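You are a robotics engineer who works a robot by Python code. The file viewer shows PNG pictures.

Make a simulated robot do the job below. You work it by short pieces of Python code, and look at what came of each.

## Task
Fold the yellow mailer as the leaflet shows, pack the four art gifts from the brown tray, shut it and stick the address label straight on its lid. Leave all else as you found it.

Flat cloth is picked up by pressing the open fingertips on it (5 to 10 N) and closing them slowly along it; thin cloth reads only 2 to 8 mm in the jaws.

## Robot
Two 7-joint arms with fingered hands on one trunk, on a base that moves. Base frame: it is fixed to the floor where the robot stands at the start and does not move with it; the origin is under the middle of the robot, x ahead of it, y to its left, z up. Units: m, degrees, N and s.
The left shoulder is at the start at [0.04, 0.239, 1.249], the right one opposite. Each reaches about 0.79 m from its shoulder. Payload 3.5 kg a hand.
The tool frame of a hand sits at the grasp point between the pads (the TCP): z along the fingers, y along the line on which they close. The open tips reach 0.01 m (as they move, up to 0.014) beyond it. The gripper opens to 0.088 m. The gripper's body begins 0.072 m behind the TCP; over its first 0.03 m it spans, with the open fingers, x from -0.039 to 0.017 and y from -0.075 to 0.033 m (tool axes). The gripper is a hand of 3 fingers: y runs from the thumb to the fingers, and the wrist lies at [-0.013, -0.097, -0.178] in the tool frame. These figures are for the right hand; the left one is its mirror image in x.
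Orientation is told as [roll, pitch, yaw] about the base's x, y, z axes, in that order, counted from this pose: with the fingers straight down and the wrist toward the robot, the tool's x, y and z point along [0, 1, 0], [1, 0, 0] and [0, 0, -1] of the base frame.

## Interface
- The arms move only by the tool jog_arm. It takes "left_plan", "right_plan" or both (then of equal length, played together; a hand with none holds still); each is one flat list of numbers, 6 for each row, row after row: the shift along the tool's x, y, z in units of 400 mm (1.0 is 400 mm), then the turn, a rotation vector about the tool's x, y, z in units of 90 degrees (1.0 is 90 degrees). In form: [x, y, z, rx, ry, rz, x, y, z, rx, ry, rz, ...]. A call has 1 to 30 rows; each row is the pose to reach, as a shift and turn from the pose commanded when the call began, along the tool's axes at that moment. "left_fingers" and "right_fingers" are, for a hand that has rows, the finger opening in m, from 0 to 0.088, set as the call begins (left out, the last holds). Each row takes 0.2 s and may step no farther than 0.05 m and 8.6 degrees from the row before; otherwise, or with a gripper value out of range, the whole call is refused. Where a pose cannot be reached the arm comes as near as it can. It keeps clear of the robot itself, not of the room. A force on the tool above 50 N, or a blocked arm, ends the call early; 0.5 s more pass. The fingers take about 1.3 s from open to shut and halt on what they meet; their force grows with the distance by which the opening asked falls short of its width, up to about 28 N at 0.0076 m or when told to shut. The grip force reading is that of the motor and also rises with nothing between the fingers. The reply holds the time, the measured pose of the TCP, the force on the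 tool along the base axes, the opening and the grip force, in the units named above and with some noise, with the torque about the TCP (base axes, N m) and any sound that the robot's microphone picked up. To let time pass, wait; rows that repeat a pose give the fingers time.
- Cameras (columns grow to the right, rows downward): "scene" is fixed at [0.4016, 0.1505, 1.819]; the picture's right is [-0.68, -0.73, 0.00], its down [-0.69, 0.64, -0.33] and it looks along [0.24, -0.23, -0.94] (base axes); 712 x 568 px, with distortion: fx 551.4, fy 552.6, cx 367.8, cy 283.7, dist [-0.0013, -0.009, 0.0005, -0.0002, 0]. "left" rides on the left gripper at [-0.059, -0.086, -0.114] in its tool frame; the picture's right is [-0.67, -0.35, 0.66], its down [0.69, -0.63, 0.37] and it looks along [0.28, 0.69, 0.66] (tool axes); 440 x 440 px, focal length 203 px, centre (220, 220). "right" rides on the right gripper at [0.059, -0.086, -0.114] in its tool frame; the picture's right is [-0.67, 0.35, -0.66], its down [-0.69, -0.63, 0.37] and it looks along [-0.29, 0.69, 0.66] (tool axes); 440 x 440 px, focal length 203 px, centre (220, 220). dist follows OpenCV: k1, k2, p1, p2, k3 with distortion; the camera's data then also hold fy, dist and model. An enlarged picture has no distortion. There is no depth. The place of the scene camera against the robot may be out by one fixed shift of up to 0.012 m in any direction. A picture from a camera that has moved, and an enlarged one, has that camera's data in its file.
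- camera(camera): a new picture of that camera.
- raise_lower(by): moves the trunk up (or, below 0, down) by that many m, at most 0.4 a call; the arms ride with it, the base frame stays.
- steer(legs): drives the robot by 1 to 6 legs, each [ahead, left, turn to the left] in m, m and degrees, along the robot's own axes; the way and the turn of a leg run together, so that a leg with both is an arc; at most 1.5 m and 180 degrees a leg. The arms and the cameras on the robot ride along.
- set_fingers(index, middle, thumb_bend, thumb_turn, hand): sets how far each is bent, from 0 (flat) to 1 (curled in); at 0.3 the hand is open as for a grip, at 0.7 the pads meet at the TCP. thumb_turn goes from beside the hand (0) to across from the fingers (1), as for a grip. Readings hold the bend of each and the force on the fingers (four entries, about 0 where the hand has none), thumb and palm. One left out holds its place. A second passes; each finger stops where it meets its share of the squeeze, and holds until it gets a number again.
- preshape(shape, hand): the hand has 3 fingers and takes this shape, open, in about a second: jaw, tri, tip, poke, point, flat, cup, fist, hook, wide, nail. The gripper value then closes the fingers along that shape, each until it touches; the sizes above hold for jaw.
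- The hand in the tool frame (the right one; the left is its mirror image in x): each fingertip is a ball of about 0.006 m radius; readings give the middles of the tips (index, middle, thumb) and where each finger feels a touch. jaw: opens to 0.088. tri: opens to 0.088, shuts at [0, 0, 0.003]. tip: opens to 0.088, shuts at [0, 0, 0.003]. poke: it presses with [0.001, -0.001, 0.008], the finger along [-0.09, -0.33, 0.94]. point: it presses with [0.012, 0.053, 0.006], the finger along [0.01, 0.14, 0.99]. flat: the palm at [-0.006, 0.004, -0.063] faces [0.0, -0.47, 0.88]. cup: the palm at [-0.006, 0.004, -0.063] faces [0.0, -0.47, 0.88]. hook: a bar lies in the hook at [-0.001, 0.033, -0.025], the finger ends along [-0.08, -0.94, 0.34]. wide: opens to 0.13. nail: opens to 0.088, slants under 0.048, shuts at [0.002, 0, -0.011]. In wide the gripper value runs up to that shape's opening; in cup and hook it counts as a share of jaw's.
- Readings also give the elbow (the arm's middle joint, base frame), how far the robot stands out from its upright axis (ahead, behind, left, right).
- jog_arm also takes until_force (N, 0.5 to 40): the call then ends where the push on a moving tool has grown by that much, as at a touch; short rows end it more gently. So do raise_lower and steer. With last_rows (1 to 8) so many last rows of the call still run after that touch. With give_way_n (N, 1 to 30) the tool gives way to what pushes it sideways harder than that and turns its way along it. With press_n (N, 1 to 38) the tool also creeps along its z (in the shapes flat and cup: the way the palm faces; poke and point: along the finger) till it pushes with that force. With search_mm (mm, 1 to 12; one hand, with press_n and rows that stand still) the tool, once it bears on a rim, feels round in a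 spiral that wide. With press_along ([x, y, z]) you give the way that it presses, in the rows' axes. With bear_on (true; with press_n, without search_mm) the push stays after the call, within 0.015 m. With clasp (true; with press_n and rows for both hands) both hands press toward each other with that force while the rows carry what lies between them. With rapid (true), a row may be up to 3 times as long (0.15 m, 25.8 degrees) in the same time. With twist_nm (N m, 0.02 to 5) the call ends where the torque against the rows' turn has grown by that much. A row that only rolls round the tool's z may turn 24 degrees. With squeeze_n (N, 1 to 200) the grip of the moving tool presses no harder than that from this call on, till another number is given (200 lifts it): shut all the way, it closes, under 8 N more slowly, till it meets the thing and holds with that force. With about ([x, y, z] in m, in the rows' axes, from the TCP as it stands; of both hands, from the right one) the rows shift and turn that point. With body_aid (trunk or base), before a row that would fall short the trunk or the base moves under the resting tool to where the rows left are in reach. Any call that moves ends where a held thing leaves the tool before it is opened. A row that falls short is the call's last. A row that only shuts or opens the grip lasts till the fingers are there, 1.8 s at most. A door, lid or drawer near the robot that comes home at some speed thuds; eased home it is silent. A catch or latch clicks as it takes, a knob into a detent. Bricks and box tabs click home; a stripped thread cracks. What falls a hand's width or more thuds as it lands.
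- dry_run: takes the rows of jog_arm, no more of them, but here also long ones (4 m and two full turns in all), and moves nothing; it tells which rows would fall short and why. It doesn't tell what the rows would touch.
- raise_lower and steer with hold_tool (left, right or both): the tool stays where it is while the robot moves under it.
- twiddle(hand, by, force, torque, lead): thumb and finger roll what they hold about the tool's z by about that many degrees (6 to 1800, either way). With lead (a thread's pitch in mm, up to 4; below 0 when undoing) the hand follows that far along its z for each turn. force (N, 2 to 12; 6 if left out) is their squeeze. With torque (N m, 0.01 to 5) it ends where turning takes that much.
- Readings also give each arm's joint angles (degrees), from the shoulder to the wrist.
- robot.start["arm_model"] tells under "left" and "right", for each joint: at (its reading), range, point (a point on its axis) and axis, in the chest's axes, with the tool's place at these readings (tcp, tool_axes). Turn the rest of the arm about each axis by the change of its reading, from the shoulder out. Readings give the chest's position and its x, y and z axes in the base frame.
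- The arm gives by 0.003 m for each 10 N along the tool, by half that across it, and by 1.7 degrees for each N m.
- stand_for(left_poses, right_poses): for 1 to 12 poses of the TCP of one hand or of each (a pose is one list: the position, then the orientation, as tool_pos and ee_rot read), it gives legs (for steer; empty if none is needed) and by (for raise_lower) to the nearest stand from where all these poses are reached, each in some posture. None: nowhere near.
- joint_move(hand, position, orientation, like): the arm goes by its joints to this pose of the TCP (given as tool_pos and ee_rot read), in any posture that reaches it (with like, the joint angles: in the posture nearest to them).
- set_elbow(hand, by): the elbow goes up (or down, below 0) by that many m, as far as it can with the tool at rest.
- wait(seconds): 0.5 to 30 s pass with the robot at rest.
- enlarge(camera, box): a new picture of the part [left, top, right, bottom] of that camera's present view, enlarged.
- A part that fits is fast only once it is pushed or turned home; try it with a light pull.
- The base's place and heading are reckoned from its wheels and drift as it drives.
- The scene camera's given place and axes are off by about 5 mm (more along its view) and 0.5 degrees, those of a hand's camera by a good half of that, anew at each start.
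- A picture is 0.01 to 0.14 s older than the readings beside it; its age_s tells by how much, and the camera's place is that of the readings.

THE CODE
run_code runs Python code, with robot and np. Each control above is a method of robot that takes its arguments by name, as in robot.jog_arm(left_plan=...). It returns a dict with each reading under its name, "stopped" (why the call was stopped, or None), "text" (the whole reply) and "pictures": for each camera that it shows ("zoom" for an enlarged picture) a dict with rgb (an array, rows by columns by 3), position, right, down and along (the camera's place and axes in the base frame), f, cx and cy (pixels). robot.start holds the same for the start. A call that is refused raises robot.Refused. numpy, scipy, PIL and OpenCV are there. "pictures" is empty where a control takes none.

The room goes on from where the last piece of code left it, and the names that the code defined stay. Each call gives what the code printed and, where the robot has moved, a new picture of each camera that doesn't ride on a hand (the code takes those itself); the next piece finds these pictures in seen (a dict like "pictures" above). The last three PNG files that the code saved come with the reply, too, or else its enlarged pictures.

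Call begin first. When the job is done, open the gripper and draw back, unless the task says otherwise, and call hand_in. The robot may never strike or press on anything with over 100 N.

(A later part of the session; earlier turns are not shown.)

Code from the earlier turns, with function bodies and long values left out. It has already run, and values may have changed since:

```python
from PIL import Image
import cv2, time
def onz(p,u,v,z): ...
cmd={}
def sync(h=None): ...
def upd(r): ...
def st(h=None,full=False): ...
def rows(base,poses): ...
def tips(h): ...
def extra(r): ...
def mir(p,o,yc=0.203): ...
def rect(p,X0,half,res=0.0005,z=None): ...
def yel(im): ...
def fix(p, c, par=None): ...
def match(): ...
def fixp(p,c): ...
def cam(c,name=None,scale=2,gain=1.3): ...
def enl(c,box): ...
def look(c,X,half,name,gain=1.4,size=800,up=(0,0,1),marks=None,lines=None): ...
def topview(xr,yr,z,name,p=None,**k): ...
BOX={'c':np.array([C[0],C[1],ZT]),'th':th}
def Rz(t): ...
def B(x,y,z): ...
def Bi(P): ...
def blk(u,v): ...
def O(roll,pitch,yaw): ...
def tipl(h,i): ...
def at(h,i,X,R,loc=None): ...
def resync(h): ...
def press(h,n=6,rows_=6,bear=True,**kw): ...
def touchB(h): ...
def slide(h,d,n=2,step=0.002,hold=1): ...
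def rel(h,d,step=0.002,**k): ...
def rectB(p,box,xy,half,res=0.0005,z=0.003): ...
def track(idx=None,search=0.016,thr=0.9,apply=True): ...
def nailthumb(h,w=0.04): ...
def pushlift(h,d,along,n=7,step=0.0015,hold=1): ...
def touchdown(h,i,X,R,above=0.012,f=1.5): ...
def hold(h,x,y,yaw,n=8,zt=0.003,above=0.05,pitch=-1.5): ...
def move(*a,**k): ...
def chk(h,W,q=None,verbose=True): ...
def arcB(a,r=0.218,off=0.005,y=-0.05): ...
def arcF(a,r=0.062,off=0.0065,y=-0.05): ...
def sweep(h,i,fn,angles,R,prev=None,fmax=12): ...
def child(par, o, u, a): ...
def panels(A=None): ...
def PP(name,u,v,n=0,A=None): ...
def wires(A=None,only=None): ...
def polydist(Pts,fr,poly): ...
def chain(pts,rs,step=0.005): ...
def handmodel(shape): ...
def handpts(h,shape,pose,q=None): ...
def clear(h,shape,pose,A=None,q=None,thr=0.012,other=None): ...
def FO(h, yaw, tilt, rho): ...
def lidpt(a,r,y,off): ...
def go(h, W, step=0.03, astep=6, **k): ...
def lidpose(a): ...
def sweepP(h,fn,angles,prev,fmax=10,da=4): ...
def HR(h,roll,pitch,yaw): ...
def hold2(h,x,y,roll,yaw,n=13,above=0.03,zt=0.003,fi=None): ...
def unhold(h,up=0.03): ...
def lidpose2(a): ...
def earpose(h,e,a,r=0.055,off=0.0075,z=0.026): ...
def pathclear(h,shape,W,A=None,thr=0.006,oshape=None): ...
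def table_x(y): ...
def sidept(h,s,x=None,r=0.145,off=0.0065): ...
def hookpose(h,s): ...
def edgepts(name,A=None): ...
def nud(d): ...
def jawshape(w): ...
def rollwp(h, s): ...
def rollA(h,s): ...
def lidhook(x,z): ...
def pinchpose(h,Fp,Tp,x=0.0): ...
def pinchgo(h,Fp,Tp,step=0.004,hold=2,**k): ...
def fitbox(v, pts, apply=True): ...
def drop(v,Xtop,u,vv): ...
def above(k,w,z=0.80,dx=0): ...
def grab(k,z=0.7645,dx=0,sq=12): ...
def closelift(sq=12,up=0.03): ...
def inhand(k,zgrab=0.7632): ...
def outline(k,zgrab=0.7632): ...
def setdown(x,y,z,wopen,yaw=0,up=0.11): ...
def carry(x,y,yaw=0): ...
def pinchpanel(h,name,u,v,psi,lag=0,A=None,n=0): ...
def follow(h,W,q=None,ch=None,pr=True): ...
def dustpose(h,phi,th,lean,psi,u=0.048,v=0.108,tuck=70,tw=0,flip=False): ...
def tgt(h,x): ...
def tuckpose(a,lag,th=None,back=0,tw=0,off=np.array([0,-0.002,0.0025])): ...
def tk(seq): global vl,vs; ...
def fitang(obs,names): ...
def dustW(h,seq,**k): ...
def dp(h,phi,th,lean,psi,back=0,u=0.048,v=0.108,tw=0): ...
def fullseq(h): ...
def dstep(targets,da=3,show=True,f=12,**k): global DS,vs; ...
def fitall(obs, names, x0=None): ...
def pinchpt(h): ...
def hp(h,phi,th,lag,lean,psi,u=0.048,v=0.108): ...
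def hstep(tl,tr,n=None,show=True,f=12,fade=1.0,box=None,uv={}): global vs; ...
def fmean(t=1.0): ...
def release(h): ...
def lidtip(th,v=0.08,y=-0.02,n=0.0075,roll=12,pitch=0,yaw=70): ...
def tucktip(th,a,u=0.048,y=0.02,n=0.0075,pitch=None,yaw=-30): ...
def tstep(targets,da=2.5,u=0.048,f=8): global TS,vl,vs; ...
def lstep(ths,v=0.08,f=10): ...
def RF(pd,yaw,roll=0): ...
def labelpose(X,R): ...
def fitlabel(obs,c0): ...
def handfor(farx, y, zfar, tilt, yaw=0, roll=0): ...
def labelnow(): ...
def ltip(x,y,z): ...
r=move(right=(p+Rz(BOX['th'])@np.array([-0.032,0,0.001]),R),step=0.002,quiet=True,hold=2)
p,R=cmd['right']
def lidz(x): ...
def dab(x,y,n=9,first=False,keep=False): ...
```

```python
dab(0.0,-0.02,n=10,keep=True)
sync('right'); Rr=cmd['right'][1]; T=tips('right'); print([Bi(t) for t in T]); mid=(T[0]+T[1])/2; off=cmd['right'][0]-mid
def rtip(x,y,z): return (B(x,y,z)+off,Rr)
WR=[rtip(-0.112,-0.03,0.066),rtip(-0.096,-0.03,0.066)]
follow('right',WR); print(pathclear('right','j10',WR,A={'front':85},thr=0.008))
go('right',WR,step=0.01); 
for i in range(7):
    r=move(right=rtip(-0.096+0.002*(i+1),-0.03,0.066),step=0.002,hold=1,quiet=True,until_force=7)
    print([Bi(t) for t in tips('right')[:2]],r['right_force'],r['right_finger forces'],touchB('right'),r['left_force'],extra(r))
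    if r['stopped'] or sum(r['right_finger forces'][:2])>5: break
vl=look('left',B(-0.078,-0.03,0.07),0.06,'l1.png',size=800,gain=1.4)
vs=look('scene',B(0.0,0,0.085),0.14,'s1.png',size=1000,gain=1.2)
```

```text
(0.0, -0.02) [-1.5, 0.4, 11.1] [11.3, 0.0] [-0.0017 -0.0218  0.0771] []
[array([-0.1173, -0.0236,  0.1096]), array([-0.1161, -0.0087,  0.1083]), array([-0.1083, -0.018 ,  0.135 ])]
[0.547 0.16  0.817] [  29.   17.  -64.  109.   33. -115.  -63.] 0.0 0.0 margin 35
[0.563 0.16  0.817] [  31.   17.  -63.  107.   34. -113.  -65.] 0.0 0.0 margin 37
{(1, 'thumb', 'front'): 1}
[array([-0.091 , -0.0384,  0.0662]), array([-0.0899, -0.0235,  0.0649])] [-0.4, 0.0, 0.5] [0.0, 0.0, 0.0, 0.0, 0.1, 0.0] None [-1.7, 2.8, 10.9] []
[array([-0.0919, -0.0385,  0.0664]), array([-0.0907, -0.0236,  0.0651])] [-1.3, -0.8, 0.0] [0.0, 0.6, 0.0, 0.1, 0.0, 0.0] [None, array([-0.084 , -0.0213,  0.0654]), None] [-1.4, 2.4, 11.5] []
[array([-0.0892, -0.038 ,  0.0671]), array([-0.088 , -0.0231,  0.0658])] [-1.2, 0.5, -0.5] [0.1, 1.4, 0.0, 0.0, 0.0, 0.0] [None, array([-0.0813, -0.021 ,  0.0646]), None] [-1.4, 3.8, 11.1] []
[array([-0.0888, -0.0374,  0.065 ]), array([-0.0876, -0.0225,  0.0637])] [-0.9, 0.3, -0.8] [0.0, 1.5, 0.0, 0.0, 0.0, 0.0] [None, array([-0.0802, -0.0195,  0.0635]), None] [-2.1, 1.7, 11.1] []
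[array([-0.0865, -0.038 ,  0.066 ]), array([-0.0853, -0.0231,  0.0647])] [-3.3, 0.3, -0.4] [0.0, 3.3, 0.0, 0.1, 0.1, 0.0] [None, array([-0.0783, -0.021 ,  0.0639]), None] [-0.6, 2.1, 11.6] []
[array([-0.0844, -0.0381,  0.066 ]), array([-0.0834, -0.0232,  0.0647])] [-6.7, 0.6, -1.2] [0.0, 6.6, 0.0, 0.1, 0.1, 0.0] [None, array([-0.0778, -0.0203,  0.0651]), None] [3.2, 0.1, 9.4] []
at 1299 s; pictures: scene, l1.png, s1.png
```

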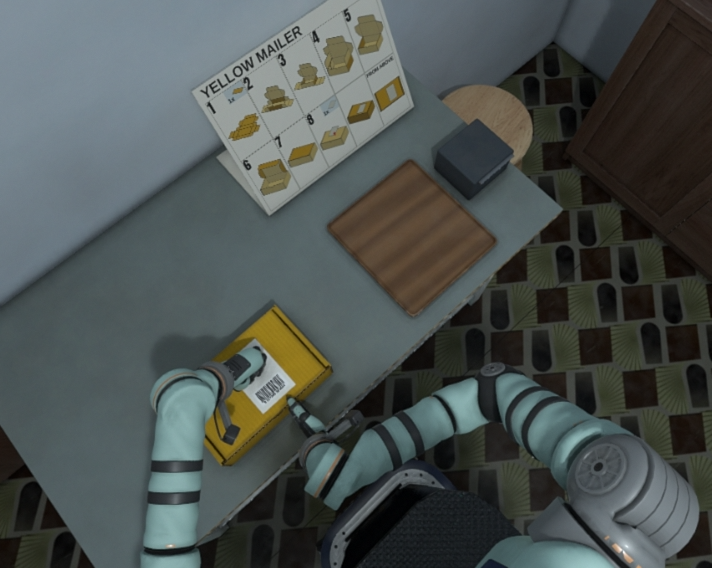

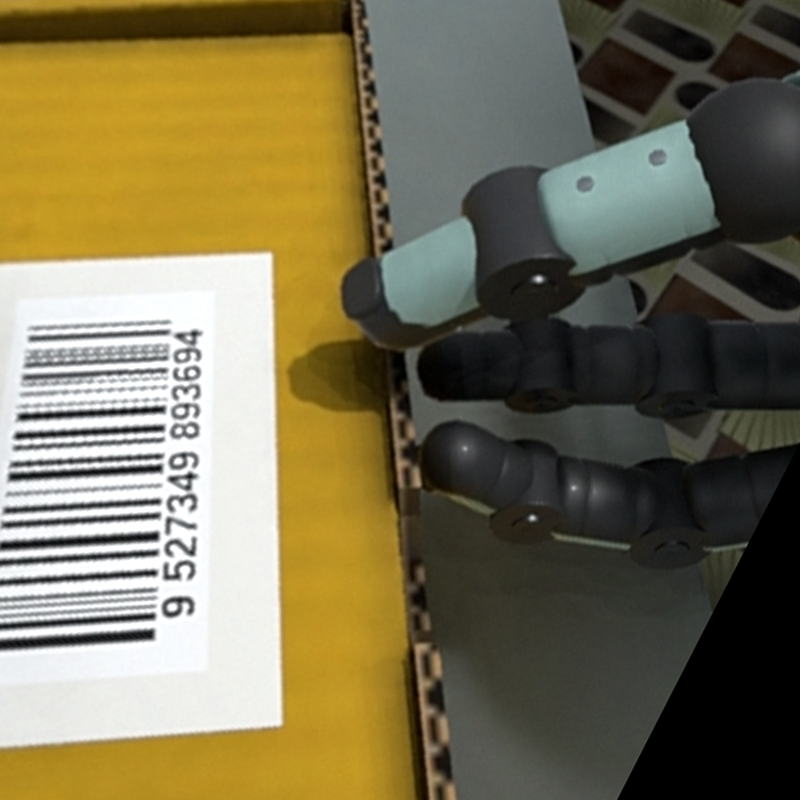

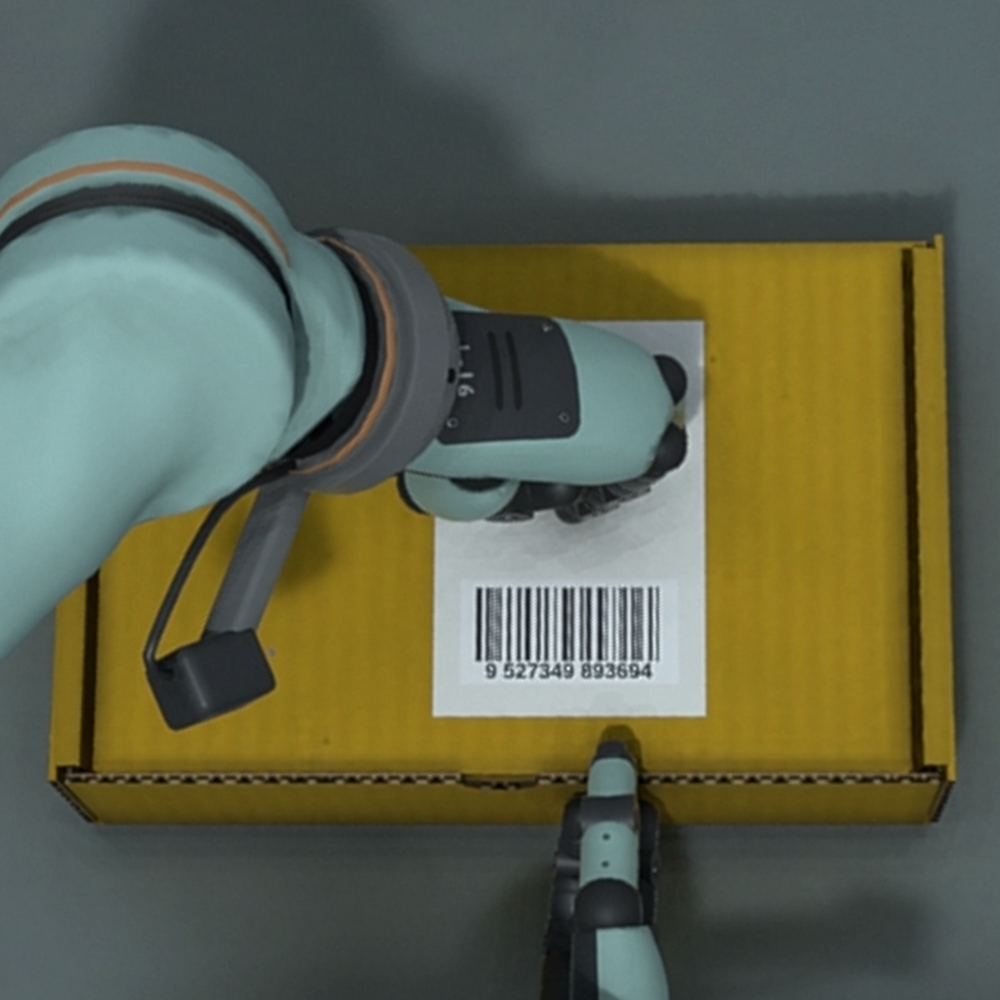

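```python
r=upd(robot.wait(seconds=2))
r=move(right=rtip(-0.10,-0.03,0.066),step=0.002,quiet=True); print(r['right_finger forces'],extra(r))
go('right',[rtip(-0.13,-0.04,0.08)],step=0.01)
sync('left'); p,R=cmd['left']; r=move(left=(p+[0,0,0.02],R),step=0.005,quiet=True); print(extra(r)); sync('left')
go('left',[ltip(0.0,0.03,0.14),(B(-0.06,0.25,0.15),O(0,-20,-80))])
r=upd(robot.wait(seconds=5)); print(extra(r))
vs=look('scene',B(0.0,0,0.085),0.14,'s1.png',size=1000,gain=1.2)
vl=look('left',B(-0.05,0.10,0.05),0.08,'l1.png',size=900,gain=1.4)
```

```text
[0.0, 0.0, 0.0, 0.1, 0.1, 0.0] []
!! off left 0.0054 0.1
[]
[]
at 1313 s; pictures: scene, s1.png, l1.png
```

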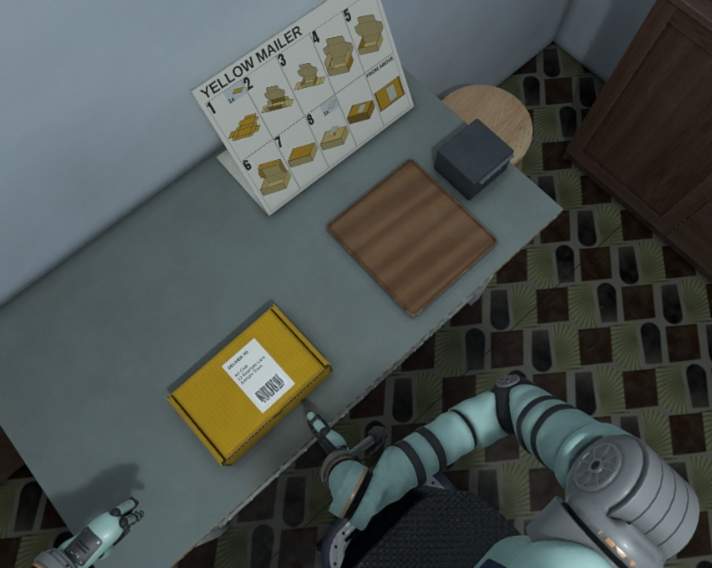

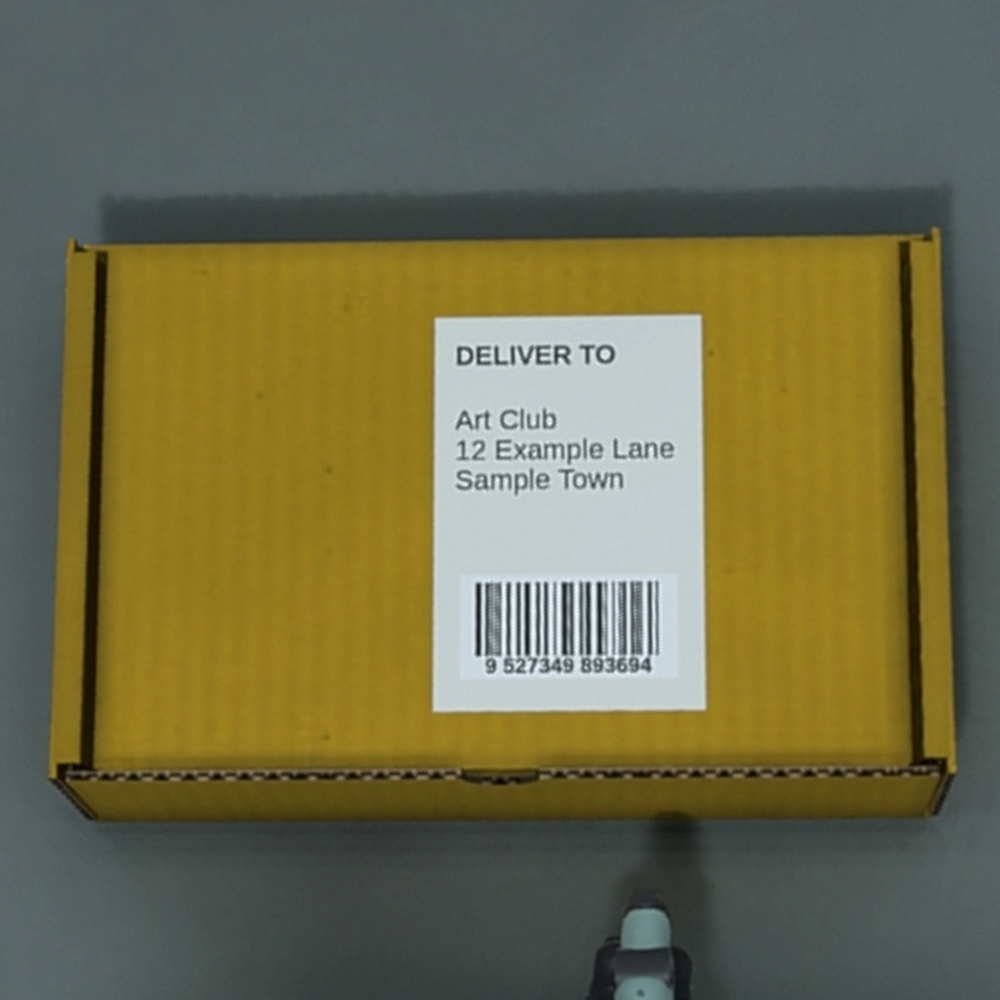

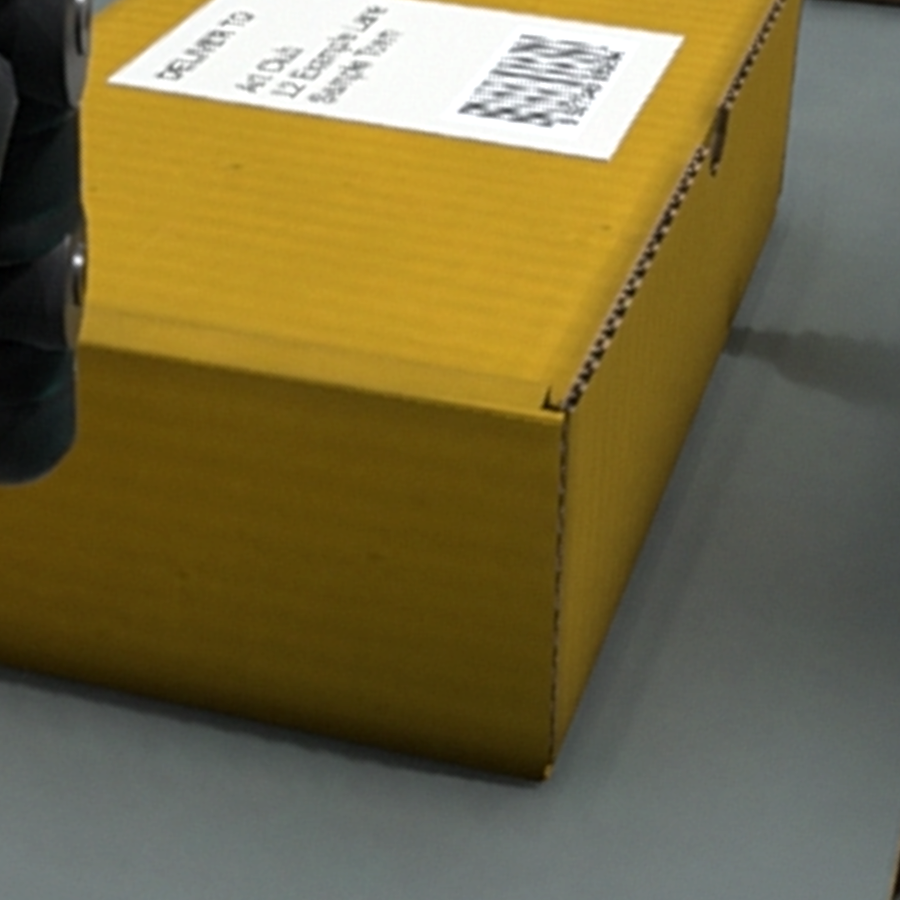

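```python
def labrel(v,lid,lab):
    Lq=np.array([onz(v,u,w,z) for (u,w),z in zip(lid,(0.828,0.828,0.8245,0.8245))]); Q=np.array([onz(v,u,w,z) for (u,w),z in zip(lab,(0.8278,0.8278,0.8252,0.8252))])
    ang=lambda X: np.degrees(np.arctan2(*((X[0]+X[1]-X[2]-X[3])[[1,0]]))); ang2=lambda X: np.degrees(np.arctan2(-(X[0]+X[3]-X[1]-X[2])[0],(X[0]+X[3]-X[1]-X[2])[1]))
    print('label-lid centre',(Q.mean(0)-Lq.mean(0)).round(4),'angle',round(ang(Q)-ang(Lq),2),round(ang2(Q)-ang2(Lq),2))
labrel(vs,[(107,247),(899,237),(913,768),(93,771)],[(435,318),(701,315),(706,709),(433,711)])
before=vs['rgb'].copy()
sync('left'); go('left',[ltip(0.0,0.03,0.14),ltip(-0.005,-0.02,0.10)]); sync('left')
r=move(left=ltip(-0.005,-0.02,0.080),step=0.003,until_force=2.5,quiet=True); sync('left')
r=upd(robot.jog_arm(left_plan=[0.]*6*4,press_n=3,press_along=[0,0,1.0])); sync('left'); print(r['left_force'],touchB('left'))
p,R=cmd['left']; Wd=[(p+Rz(BOX['th'])@np.array([0.0015*(i+1),0,0]),R) for i in range(6)]
r=upd(robot.jog_arm(left_plan=rows(cmd['left'],Wd),press_n=3,press_along=[0,0,1.0])); sync('left'); print(r['left_force'],touchB('left'),extra(r))
p,R=cmd['left']; r=move(left=(p+[0,0,0.02],R),step=0.005,quiet=True); sync('left')
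go('left',[ltip(0.0,0.03,0.14),(B(-0.06,0.25,0.15),O(0,-20,-80))])
vs=look('scene',B(0.0,0,0.085),0.14,'s1.png',size=1000,gain=1.2)
def whitebox(im):
    m=(im.min(2)>150)&(np.arange(1000)[:,None]<760); ys,xs=np.nonzero(m); return np.percentile(xs,[0.5,99.5]),np.percentile(ys,[0.3,99.7])
print(whitebox(before),whitebox(vs['rgb']))
```

```text
label-lid centre [-0.003  -0.019   0.0002] angle -0.02 0.07
[-1.4, -0.9, 3.2] [array([-0.0049, -0.0235,  0.0759]), None, None]
[-1.3, 0.3, 2.5] [array([ 0.0028, -0.0222,  0.0769]), None, None] []
(array([435., 702.]), array([317., 709.])) (array([435., 702.]), array([317., 709.]))
at 1325 s; pictures: scene, s1.png
```

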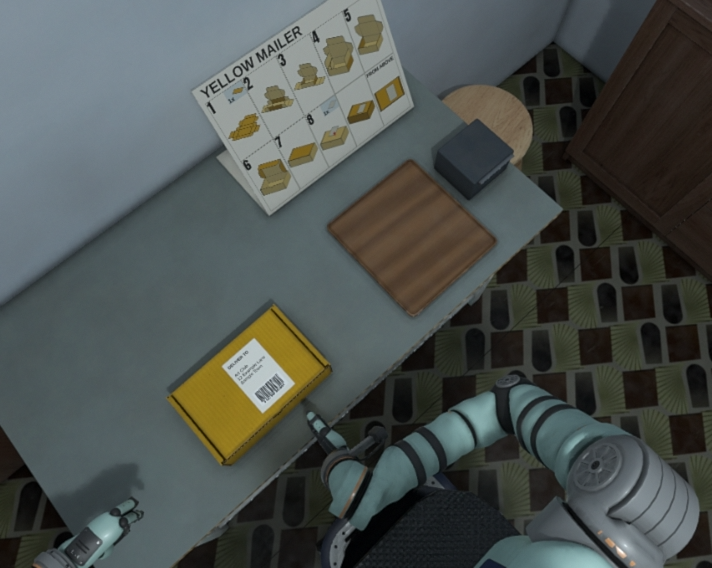

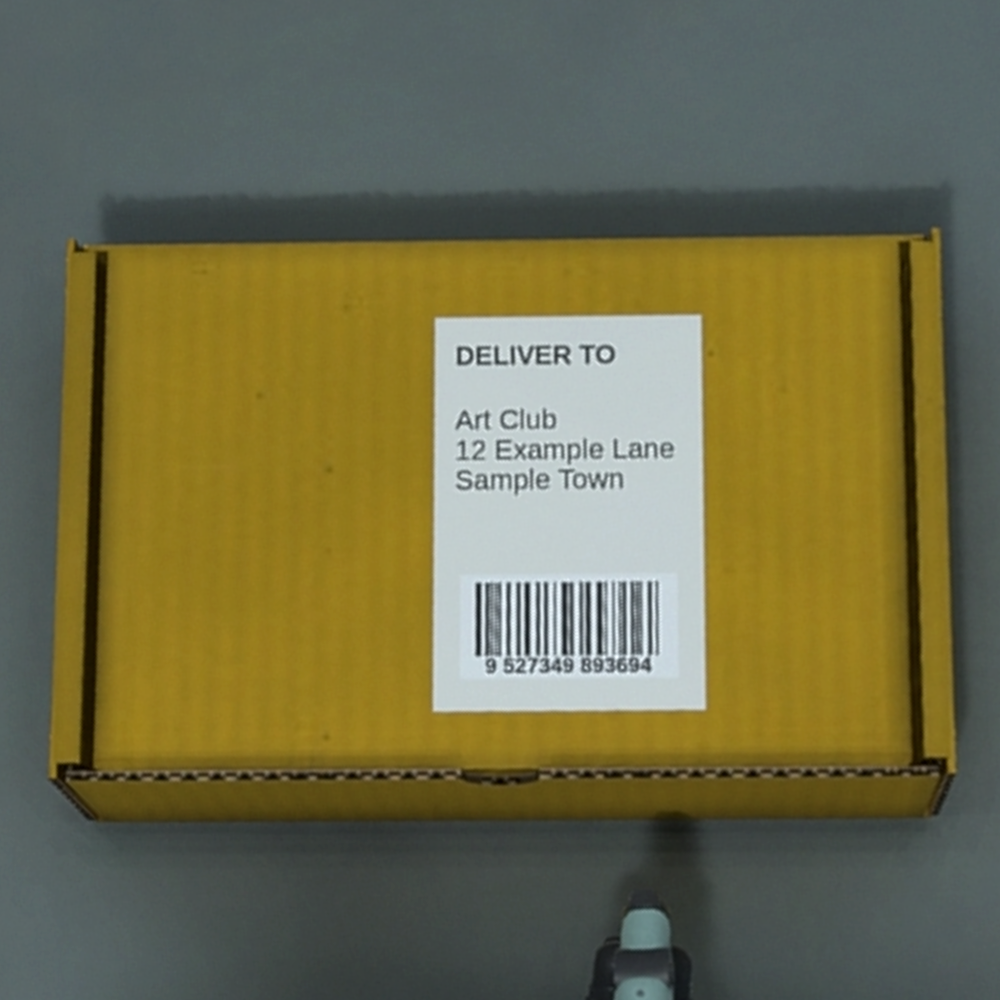

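```python
sync('right'); sync('left'); p,R=cmd['right']
go('right',[(p+np.array([0.0,-0.06,0.05]),R),(np.array([0.54,-0.14,0.93]),R)],step=0.02)
p,R=cmd['left']; go('left',[(p+np.array([-0.05,0.04,0.07]),R)])
for h in('left','right'): r=upd(robot.preshape(shape='jaw',hand=h)); sync(h)
r=upd(robot.jog_arm(left_plan=[0.]*6*4,right_plan=[0.]*6*4,left_fingers=0.088,right_fingers=0.088,squeeze_n=200))
r=upd(robot.wait(seconds=25)); print(extra(r)); st('left'); st('right')
vs2=look('scene',B(0.0,0,0.085),0.14,'s1.png',size=1000,gain=1.2)
print(whitebox(vs2['rgb']), np.abs(cv2.GaussianBlur(vs2['rgb'],(9,9),0).astype(int)-cv2.GaussianBlur(before,(9,9),0))[220:800,40:970].max())
now=robot.camera(camera='scene')['pictures']['scene']['rgb']
Image.fromarray(np.hstack([robot.start['pictures']['scene']['rgb'],now])).save('cmp.png')
```

```text
[]
left pos [0.5532 0.4823 0.9696] rot [0.0, -20.0, -80.3] F [0.1, -0.3, -0.1] w 0.0804 gf 0.0 ff [0.0, 0.1, 0.1, 0.1, 0.0, 0.1]
right pos [ 0.5391 -0.1404  0.9296] rot [-4.6, 72.1, 169.5] F [-0.1, -1.0, -0.2] w 0.0839 gf 0.0 ff [0.1, 0.1, 0.0, 0.0, 0.1, 0.0]
(array([435., 702.]), array([317., 709.])) 15
at 1360 s; pictures: scene, s1.png, cmp.png
```

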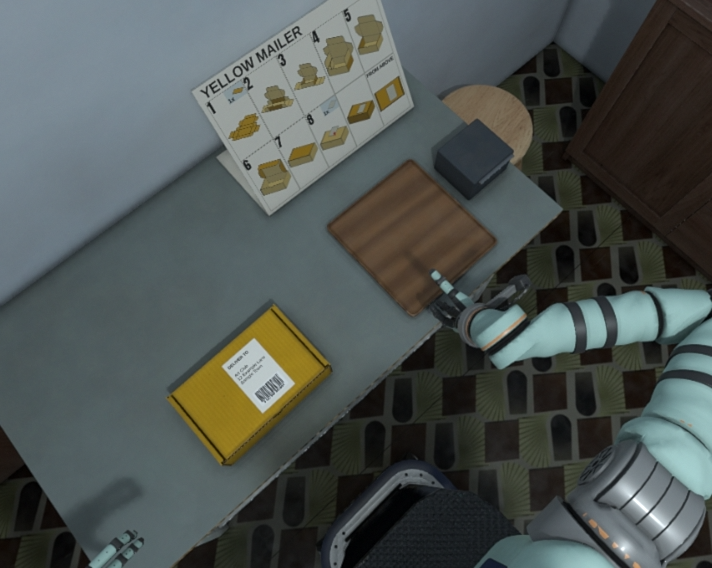

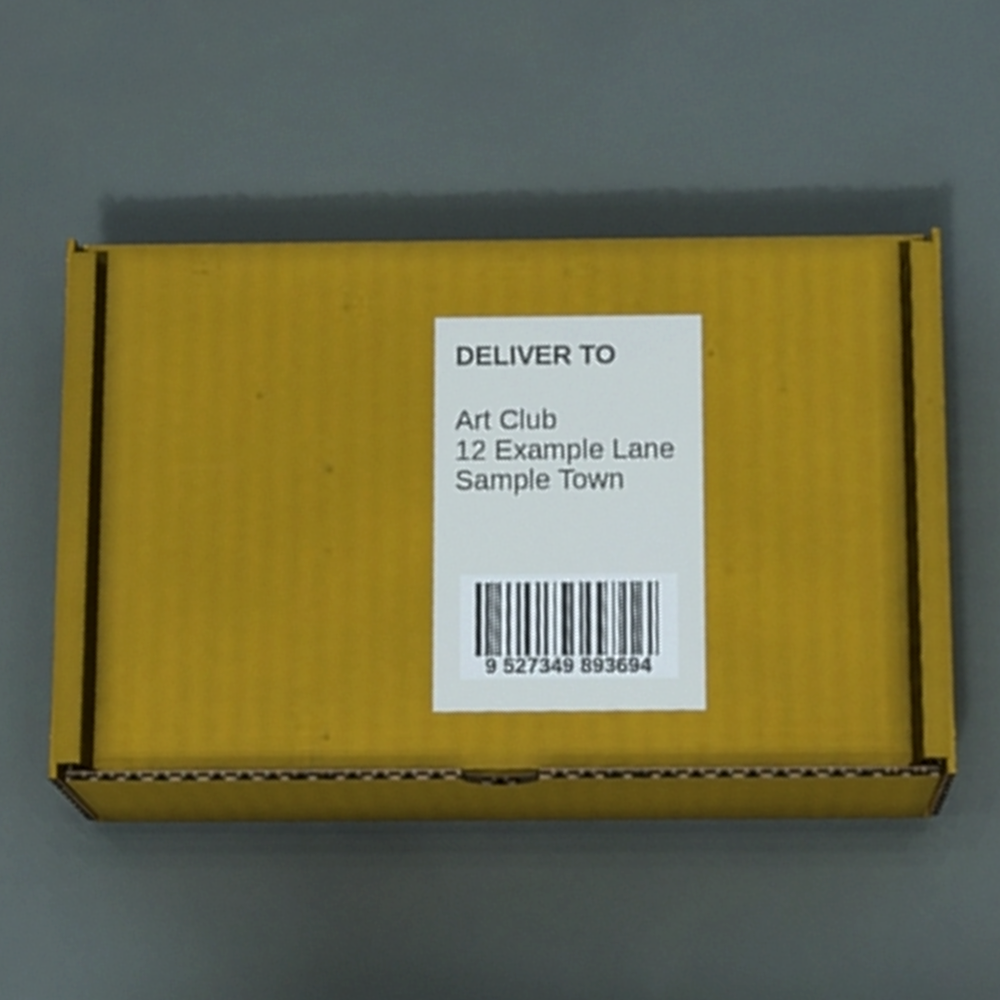

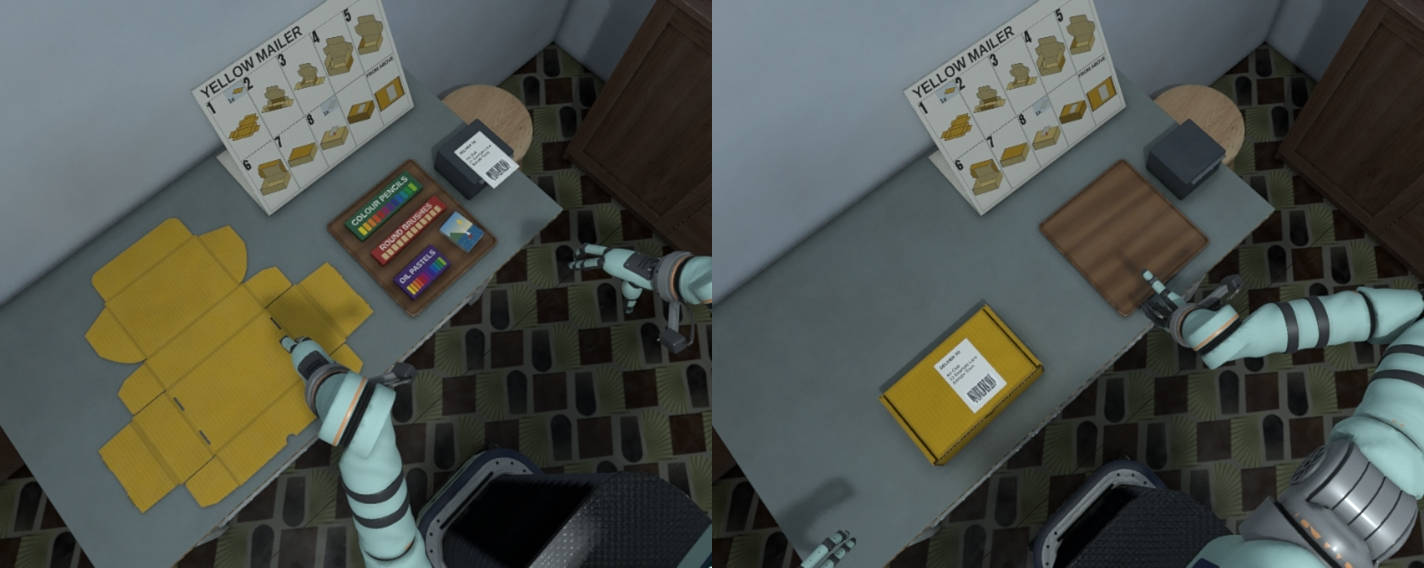

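Request:
hand_in()

```text
Handed in.
```

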